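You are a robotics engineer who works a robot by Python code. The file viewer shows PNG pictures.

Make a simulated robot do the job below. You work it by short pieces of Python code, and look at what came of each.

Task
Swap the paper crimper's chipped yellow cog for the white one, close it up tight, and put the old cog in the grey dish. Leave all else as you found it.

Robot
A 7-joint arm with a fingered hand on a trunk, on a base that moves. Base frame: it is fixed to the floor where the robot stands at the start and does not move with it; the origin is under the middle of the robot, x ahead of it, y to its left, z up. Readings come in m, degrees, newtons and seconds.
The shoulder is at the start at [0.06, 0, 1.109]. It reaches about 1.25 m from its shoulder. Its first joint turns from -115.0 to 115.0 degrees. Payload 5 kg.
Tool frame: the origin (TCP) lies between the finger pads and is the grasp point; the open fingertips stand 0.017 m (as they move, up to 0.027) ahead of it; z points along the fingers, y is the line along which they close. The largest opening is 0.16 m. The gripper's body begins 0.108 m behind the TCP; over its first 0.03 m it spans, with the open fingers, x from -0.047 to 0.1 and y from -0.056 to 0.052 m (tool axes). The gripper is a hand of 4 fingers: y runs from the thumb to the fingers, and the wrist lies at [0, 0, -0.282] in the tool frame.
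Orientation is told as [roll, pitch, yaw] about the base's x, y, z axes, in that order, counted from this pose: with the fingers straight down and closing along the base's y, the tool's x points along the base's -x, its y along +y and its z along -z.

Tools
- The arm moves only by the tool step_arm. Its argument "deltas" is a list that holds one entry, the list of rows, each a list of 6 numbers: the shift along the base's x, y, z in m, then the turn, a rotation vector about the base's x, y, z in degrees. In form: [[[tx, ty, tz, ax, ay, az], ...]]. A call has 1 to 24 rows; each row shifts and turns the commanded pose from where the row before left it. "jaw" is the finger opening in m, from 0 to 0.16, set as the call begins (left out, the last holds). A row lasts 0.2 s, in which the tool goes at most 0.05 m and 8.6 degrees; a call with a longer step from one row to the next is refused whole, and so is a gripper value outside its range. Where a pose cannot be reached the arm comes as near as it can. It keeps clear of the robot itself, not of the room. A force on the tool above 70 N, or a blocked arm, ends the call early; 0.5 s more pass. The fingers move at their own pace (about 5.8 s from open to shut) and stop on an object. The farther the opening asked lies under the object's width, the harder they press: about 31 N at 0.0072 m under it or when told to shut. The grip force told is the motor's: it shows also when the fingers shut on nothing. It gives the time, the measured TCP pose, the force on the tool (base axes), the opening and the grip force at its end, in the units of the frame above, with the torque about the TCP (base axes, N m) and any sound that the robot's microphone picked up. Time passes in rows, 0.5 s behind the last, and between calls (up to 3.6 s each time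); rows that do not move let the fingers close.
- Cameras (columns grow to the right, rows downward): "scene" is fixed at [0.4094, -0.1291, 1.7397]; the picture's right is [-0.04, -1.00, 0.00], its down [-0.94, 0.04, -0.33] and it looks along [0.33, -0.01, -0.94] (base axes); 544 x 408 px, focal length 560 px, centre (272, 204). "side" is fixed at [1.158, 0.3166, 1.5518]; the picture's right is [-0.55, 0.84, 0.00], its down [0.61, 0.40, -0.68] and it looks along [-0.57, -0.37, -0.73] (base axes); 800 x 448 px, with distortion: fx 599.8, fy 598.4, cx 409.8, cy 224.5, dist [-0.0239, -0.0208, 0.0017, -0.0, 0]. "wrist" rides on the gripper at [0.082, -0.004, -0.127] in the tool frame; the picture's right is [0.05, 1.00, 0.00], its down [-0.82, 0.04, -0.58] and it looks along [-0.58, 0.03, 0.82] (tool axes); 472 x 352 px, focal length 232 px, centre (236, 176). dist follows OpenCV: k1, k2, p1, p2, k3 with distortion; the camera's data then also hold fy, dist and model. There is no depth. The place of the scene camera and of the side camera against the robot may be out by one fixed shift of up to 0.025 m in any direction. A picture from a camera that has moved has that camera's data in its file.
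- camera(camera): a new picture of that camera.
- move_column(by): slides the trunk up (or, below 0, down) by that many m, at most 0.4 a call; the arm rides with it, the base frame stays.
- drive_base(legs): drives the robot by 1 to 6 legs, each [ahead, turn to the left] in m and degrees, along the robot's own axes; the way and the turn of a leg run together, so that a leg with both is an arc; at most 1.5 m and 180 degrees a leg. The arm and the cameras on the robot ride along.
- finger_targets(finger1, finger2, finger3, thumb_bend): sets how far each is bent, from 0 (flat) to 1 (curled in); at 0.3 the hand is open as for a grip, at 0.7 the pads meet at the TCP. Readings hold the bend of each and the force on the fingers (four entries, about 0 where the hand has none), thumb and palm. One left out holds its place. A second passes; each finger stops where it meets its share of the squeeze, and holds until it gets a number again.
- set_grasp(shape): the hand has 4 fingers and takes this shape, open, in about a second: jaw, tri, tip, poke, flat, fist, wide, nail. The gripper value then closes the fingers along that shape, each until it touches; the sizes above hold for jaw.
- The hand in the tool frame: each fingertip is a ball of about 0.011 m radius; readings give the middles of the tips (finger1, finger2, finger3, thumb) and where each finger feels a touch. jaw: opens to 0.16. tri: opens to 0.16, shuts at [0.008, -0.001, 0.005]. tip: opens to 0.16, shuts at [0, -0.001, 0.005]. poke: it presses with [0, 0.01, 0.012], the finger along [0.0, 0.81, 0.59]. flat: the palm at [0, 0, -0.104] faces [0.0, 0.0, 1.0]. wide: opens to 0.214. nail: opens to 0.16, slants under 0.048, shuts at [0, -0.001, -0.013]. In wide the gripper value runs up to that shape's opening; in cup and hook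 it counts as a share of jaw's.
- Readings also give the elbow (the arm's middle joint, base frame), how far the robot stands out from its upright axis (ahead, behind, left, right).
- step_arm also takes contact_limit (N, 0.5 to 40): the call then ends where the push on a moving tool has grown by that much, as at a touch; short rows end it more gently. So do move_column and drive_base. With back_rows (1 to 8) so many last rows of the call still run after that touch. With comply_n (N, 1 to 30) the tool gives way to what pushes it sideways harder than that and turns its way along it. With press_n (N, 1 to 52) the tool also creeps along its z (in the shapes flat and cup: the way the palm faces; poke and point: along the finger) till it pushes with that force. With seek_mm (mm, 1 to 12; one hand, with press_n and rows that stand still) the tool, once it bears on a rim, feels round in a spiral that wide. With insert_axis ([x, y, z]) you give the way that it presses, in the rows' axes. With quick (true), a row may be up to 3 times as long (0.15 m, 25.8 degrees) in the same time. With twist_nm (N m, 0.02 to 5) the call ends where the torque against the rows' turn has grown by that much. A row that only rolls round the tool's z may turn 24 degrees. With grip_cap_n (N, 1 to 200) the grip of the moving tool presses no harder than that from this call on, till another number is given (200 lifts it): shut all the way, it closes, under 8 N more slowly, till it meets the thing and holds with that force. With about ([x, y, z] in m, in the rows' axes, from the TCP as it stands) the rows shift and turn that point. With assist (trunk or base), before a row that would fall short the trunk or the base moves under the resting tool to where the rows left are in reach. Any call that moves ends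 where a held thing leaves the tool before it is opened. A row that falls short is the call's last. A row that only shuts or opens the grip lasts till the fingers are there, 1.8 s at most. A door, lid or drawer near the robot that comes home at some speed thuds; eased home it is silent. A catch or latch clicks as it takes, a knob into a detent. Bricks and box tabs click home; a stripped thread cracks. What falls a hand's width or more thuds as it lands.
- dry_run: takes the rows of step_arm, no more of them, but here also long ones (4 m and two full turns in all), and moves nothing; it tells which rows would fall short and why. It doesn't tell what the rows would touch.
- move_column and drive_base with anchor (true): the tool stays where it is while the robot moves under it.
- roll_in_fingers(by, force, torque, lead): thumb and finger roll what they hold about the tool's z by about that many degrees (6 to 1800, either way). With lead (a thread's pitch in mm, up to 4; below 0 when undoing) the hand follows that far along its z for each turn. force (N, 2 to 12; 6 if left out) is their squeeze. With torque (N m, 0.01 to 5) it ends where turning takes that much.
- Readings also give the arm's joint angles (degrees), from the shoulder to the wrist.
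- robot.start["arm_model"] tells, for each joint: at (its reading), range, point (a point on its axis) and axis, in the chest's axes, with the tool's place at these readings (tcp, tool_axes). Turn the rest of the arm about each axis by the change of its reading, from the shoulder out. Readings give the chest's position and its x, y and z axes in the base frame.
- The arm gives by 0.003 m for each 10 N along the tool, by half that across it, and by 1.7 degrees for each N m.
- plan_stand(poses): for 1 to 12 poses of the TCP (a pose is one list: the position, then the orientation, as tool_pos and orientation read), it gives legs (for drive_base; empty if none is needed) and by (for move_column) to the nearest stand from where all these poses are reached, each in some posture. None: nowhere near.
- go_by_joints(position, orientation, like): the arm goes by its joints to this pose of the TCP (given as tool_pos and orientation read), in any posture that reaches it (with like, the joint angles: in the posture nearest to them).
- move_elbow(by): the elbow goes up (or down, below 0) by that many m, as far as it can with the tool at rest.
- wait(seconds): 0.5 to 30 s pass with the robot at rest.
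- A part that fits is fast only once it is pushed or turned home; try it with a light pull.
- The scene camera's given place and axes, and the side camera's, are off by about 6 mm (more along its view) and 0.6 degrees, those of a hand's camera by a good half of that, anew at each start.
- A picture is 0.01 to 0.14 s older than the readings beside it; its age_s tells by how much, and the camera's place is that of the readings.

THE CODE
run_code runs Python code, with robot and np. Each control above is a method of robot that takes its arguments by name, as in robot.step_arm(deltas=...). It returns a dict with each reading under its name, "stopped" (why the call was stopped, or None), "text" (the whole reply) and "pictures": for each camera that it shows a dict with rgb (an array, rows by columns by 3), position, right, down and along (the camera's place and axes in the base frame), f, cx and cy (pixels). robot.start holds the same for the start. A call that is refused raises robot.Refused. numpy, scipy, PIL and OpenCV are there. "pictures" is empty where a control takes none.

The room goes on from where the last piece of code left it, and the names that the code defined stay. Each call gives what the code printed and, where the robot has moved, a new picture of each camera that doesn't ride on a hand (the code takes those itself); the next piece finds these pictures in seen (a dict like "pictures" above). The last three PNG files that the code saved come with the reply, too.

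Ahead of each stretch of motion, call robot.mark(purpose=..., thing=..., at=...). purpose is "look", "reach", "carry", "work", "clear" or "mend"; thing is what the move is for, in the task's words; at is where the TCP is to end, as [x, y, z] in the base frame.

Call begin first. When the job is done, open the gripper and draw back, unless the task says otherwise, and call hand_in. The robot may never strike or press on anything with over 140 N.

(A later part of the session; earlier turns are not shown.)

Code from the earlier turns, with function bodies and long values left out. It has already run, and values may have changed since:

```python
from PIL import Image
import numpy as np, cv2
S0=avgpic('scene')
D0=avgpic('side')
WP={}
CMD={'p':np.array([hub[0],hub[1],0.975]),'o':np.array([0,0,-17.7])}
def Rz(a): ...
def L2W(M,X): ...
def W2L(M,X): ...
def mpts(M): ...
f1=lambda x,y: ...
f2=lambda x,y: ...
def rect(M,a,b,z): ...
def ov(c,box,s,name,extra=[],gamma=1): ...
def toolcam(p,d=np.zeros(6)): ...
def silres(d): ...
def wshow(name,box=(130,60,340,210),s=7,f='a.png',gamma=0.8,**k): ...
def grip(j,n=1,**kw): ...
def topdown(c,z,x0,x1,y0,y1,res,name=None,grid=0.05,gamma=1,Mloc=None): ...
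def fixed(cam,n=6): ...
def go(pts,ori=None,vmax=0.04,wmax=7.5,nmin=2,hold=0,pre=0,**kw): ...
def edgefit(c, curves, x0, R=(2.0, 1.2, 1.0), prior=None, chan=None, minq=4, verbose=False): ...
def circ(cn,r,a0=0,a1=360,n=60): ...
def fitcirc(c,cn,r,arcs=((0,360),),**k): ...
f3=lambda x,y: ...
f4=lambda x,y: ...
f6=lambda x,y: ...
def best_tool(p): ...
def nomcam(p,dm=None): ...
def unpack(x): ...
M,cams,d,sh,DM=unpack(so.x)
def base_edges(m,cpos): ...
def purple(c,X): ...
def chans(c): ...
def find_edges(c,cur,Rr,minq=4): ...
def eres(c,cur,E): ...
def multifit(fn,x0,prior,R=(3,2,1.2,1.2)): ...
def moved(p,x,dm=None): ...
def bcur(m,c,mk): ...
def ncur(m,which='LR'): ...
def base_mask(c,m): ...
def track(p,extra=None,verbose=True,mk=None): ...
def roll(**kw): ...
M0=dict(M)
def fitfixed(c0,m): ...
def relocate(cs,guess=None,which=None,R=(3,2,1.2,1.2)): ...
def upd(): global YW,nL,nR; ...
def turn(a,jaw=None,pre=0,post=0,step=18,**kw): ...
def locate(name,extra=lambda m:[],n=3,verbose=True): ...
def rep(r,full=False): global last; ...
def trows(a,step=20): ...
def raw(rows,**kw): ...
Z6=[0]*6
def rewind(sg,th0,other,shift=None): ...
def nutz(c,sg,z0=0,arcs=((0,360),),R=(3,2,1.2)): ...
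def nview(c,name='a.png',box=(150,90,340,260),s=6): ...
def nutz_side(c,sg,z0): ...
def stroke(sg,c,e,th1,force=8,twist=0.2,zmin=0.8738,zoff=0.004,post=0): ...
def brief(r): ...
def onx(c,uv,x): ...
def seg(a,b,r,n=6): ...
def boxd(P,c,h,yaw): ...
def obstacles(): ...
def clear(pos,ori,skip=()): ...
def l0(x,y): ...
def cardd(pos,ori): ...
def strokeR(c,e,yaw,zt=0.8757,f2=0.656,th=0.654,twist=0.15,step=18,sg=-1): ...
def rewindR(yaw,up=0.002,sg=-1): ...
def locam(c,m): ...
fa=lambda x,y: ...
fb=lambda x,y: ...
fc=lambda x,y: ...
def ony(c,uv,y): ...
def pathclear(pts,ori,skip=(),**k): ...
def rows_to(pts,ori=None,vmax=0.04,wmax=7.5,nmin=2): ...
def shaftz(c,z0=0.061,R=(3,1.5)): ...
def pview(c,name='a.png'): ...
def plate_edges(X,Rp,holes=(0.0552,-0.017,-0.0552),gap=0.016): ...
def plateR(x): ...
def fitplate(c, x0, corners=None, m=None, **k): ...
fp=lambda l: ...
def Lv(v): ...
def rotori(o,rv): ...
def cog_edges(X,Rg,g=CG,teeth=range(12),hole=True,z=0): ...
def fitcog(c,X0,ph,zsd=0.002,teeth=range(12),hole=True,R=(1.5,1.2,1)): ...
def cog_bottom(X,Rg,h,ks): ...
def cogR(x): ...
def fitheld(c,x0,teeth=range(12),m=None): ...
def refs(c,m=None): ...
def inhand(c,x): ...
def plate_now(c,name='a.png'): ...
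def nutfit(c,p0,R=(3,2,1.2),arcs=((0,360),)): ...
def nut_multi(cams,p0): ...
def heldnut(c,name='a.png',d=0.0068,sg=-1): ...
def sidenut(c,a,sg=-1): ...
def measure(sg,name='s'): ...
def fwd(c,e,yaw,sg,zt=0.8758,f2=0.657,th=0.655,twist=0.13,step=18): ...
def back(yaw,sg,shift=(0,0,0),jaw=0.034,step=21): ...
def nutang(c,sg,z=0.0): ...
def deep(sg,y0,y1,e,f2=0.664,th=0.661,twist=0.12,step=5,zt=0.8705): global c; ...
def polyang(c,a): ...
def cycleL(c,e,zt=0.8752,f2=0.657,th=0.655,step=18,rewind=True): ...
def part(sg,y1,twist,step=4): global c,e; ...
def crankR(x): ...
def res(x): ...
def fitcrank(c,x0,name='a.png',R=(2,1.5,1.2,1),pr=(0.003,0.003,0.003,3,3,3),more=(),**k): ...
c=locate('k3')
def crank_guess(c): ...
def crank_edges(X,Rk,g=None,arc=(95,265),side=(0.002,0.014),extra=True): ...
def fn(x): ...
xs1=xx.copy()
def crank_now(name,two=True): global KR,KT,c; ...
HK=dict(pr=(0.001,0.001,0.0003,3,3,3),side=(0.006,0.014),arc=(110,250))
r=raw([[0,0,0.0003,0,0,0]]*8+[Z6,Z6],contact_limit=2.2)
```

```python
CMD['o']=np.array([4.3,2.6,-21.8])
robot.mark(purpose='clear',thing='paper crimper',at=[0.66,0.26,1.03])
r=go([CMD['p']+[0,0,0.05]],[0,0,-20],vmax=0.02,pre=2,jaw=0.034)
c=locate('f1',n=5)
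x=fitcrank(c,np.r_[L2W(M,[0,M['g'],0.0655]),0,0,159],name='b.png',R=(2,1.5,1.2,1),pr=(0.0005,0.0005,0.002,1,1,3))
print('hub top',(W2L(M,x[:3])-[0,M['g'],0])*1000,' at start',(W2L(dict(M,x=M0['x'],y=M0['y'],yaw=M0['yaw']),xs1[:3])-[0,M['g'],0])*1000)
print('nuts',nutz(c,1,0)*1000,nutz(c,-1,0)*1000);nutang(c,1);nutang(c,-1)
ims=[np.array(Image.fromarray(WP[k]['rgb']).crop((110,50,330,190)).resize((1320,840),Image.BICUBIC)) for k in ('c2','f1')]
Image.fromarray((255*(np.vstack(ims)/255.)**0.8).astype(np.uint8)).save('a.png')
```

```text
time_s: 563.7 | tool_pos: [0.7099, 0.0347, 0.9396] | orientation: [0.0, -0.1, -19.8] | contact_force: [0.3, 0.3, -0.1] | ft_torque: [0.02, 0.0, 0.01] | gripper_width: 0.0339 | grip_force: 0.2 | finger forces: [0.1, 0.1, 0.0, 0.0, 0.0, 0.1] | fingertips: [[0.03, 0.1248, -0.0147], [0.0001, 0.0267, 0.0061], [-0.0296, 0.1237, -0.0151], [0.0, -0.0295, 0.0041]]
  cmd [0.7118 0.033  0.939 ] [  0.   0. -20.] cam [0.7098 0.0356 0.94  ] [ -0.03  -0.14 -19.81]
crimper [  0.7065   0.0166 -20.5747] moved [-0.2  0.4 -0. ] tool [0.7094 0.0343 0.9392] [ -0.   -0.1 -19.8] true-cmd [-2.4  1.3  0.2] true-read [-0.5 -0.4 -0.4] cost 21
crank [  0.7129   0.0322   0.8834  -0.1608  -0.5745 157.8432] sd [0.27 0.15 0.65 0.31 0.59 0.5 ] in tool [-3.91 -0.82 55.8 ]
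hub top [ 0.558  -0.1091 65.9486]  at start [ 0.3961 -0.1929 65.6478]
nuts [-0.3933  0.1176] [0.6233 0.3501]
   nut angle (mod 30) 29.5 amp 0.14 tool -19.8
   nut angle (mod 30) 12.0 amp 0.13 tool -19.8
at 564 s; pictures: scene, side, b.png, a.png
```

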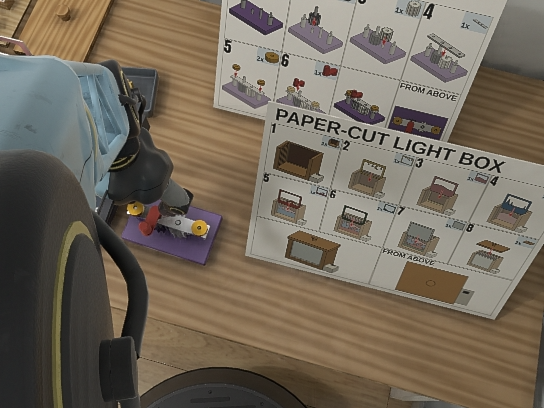

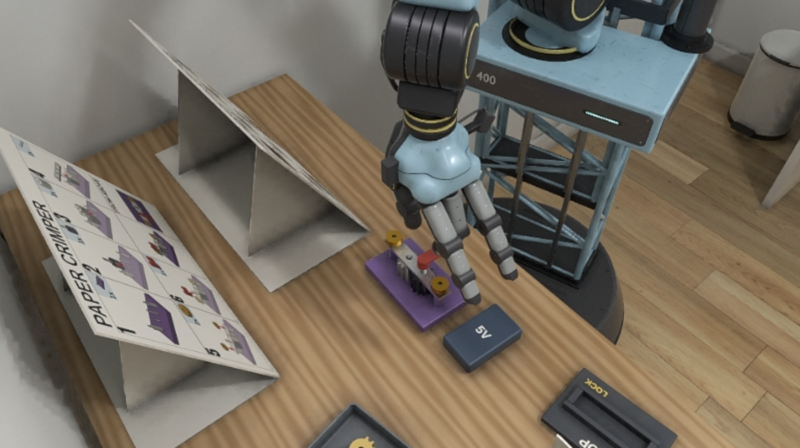

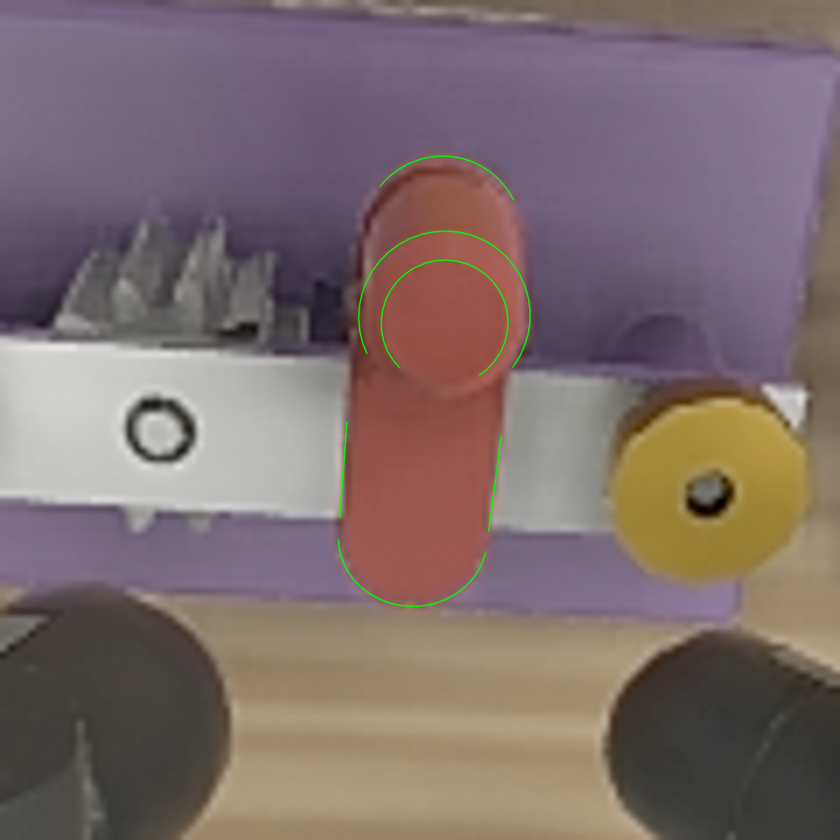

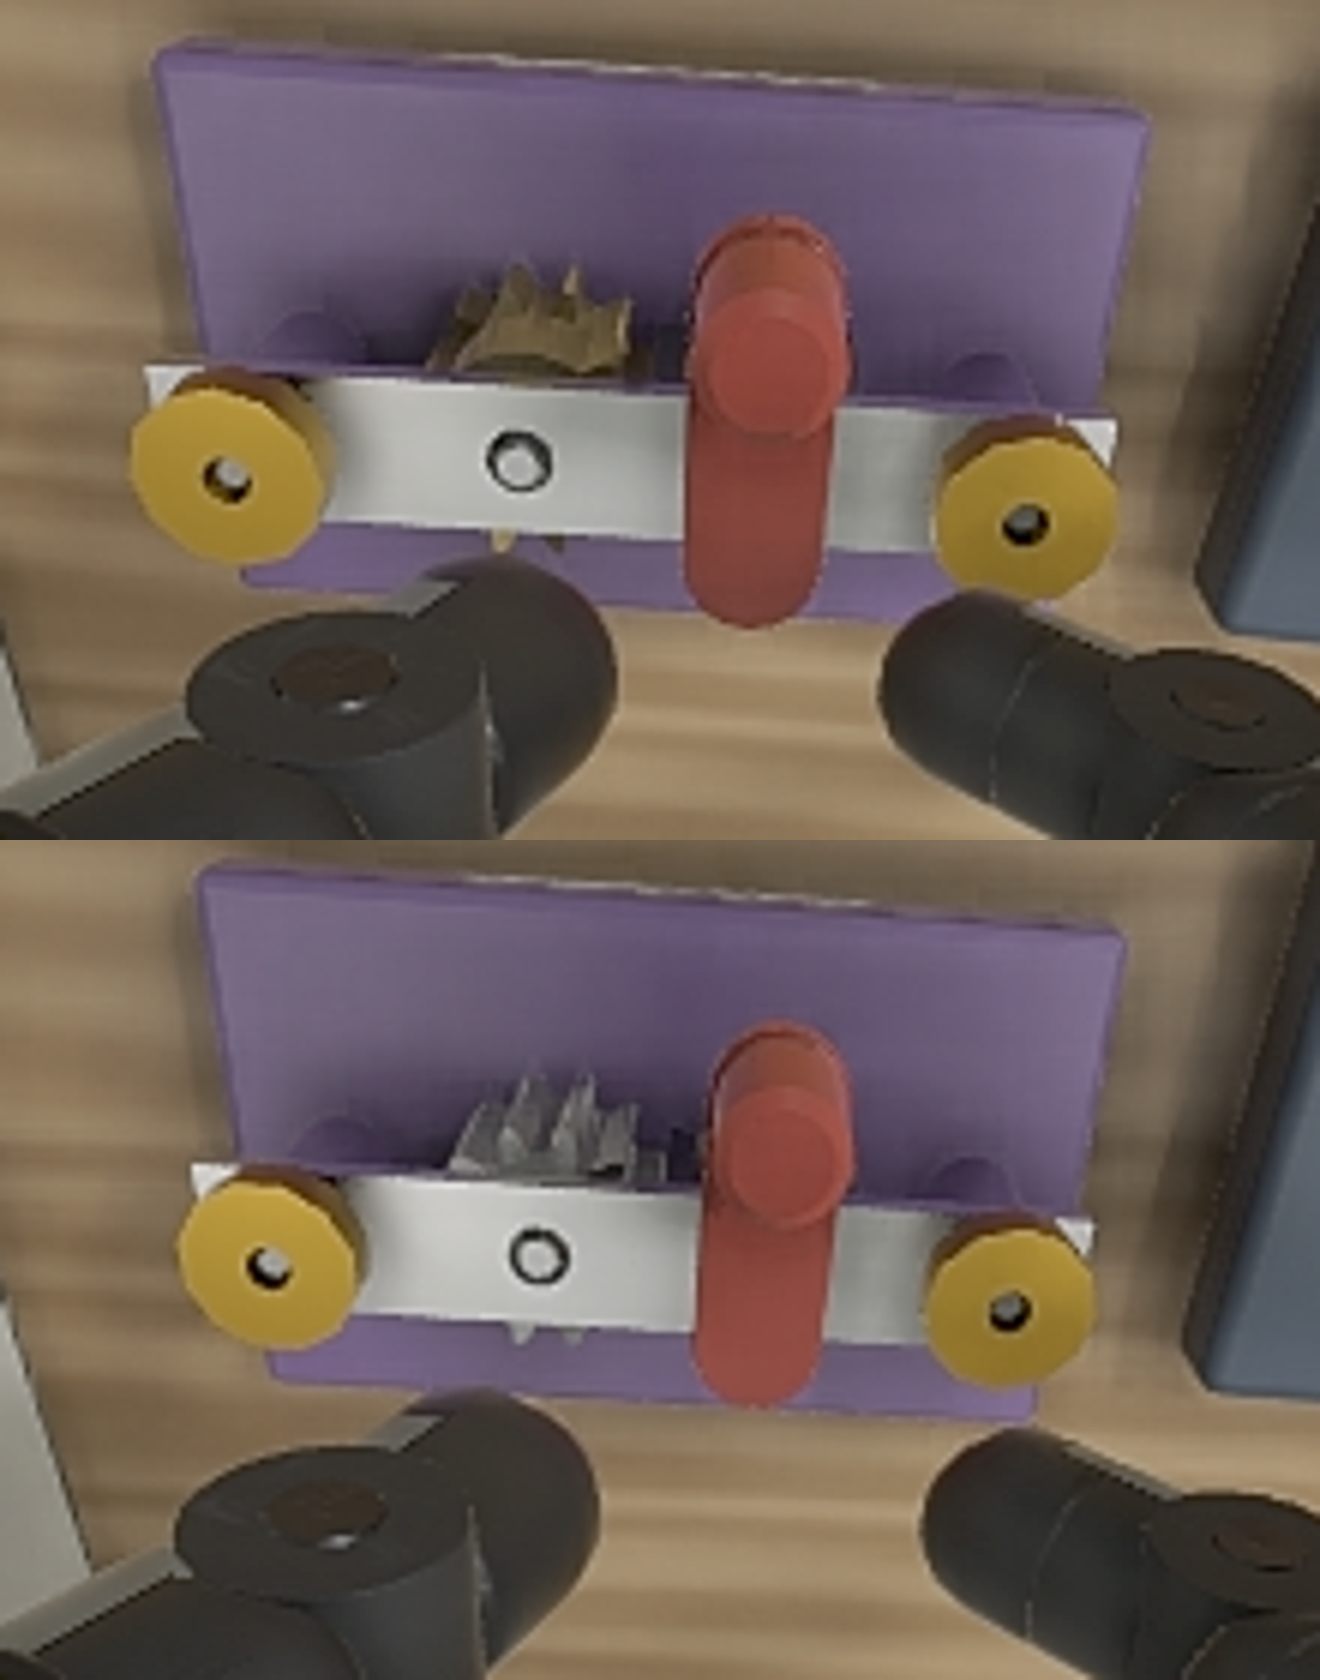

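```python
CMD['p']=c['T'].copy()
tg=np.array([0.70,0.25,1.06])
pathclear([tg],[0,0,-20],vmax=0.045)
robot.mark(purpose='clear',thing='paper crimper',at=[0.70,0.25,1.06])
r=go([tg],[0,0,-20],vmax=0.045,jaw=0.08)
s1,d1=fixed('scene',5),fixed('side',5)
m=relocate([s1,d1]);print('moved mm',np.hypot(m['x']-M0['x'],m['y']-M0['y'])*1000,'deg',m['yaw']-M0['yaw'])
Image.fromarray(np.hstack([S0['rgb'],s1['rgb']])).resize((1904,714),Image.BICUBIC).save('a.png')
Image.fromarray(np.vstack([D0['rgb'],d1['rgb']])).resize((1280,1434),Image.BICUBIC).save('b.png')
```

```text
[('shaft', 49), ('shaft', 63), ('shaft', 91), ('rack', 116), ('rack', 117), ('rack', 126), ('rack', 135), ('rack', 139)]
time_s: 565.6 | tool_pos: [0.7025, 0.2502, 1.0619] | orientation: [-0.2, 0.0, -19.9] | contact_force: [1.0, 0.8, -0.9] | ft_torque: [-0.01, -0.02, -0.02] | gripper_width: 0.0789 | grip_force: 0.0 | finger forces: [0.1, 0.1, 0.0, 0.1, 0.0, 0.0] | fingertips: [[0.03, 0.1248, -0.0147], [0.0, 0.05, 0.0058], [-0.0296, 0.1237, -0.0151], [0.0001, -0.0518, 0.0046]]
  cmd [0.7  0.25 1.06] [  0.   0. -20.] cam [0.7025 0.2522 1.0635] [ -0.05  -0.11 -19.92]
crimper [  0.7064   0.0166 -20.639 ] sd [0.0001 0.0002 0.1757] [[40, 40, 25, 35], [40, 34, 40, 30]]
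moved mm 2.0434316651815374 deg -2.8311642566847723
at 566 s; pictures: scene, side, a.png, b.png
```

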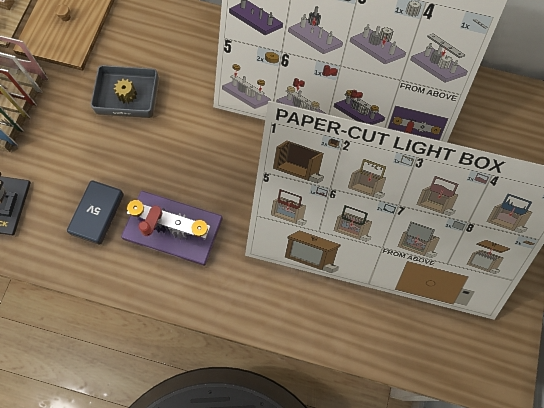

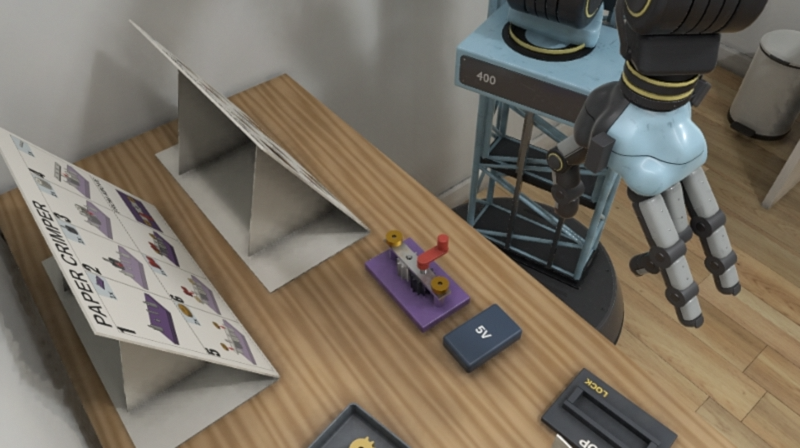

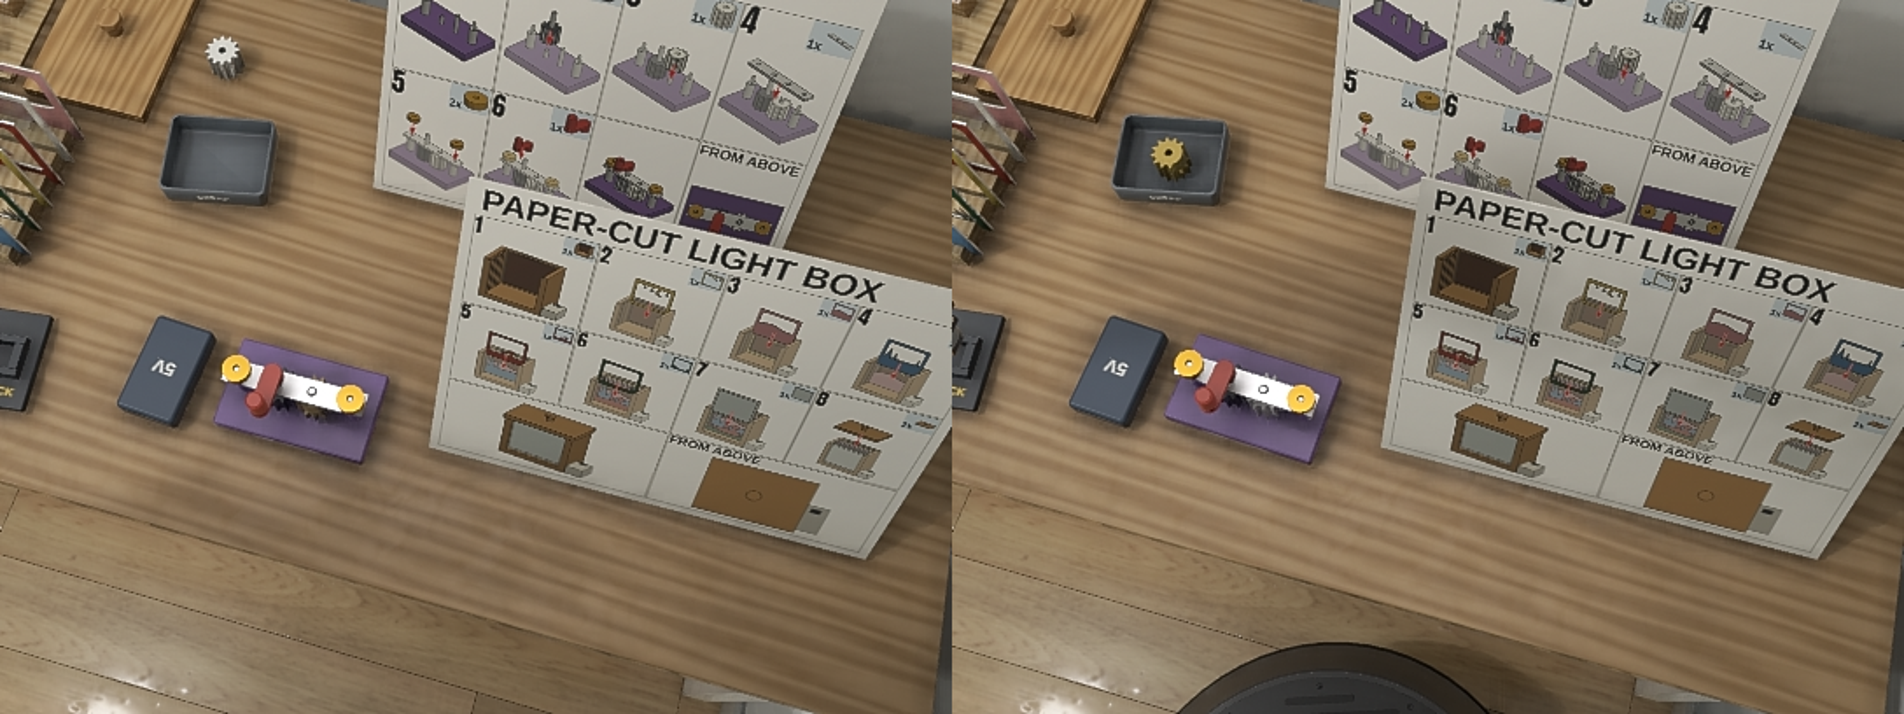

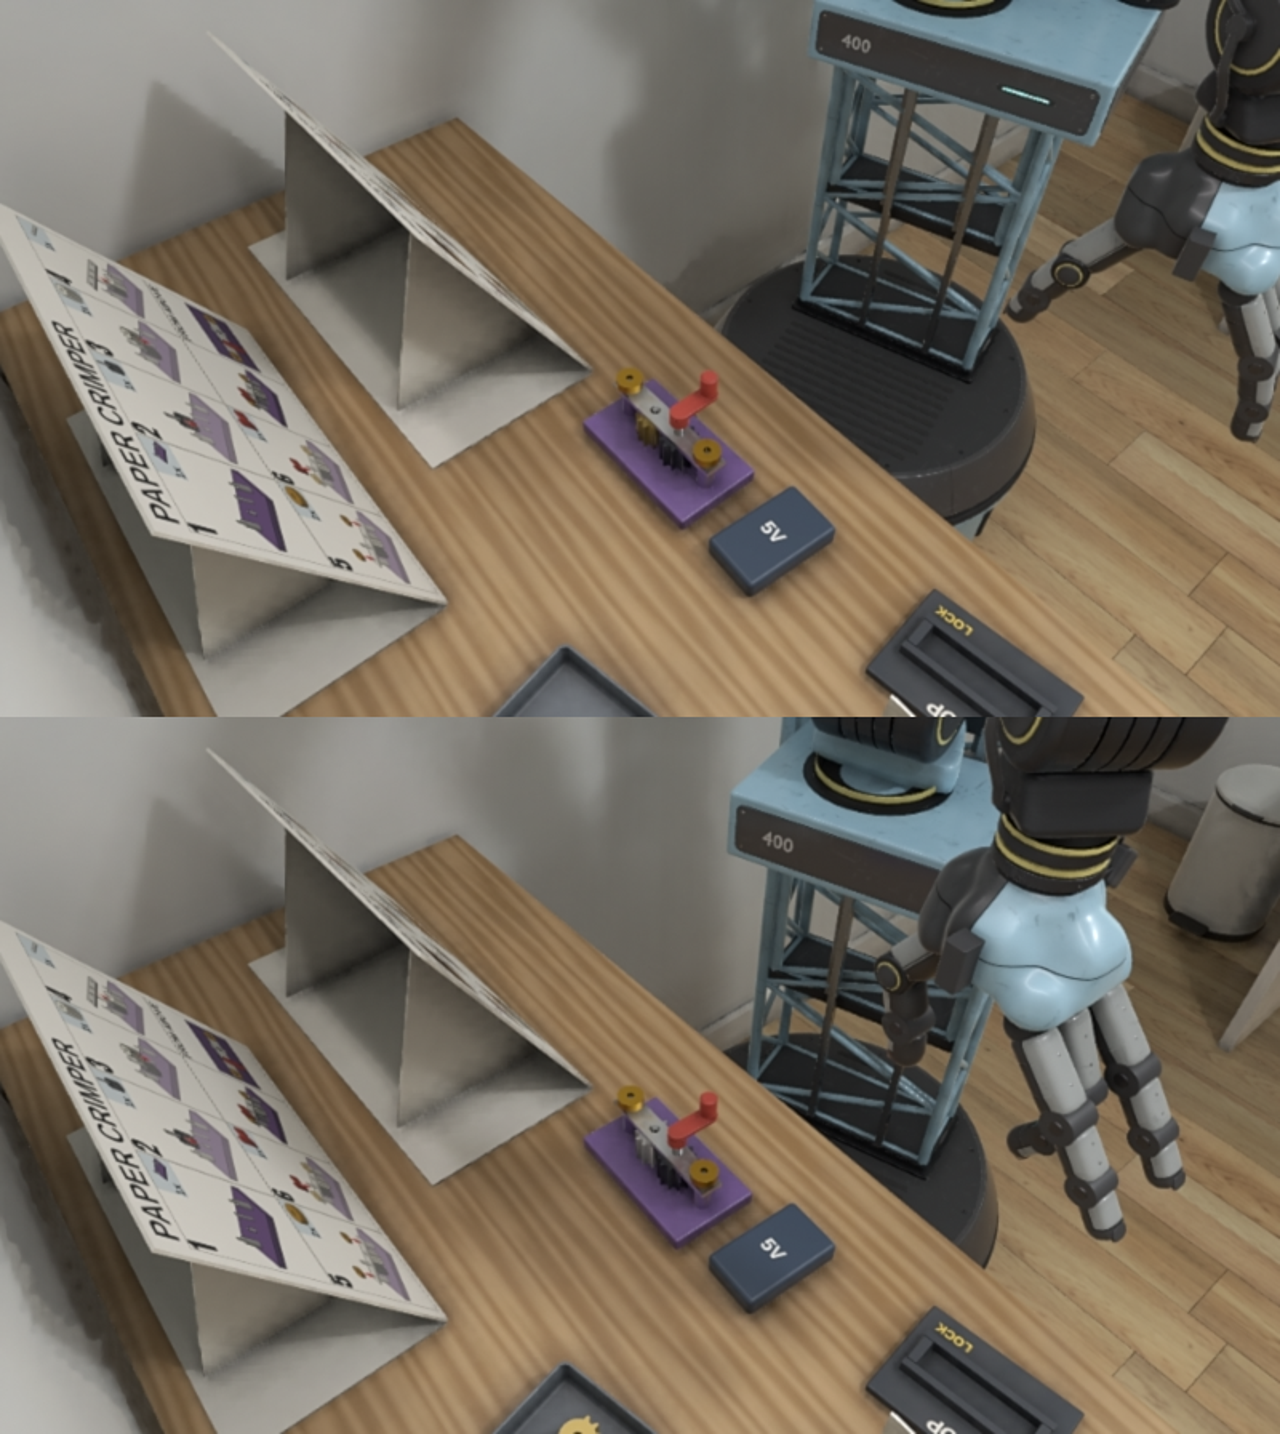

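Request:
hand_in()

```text
Handed in.
```

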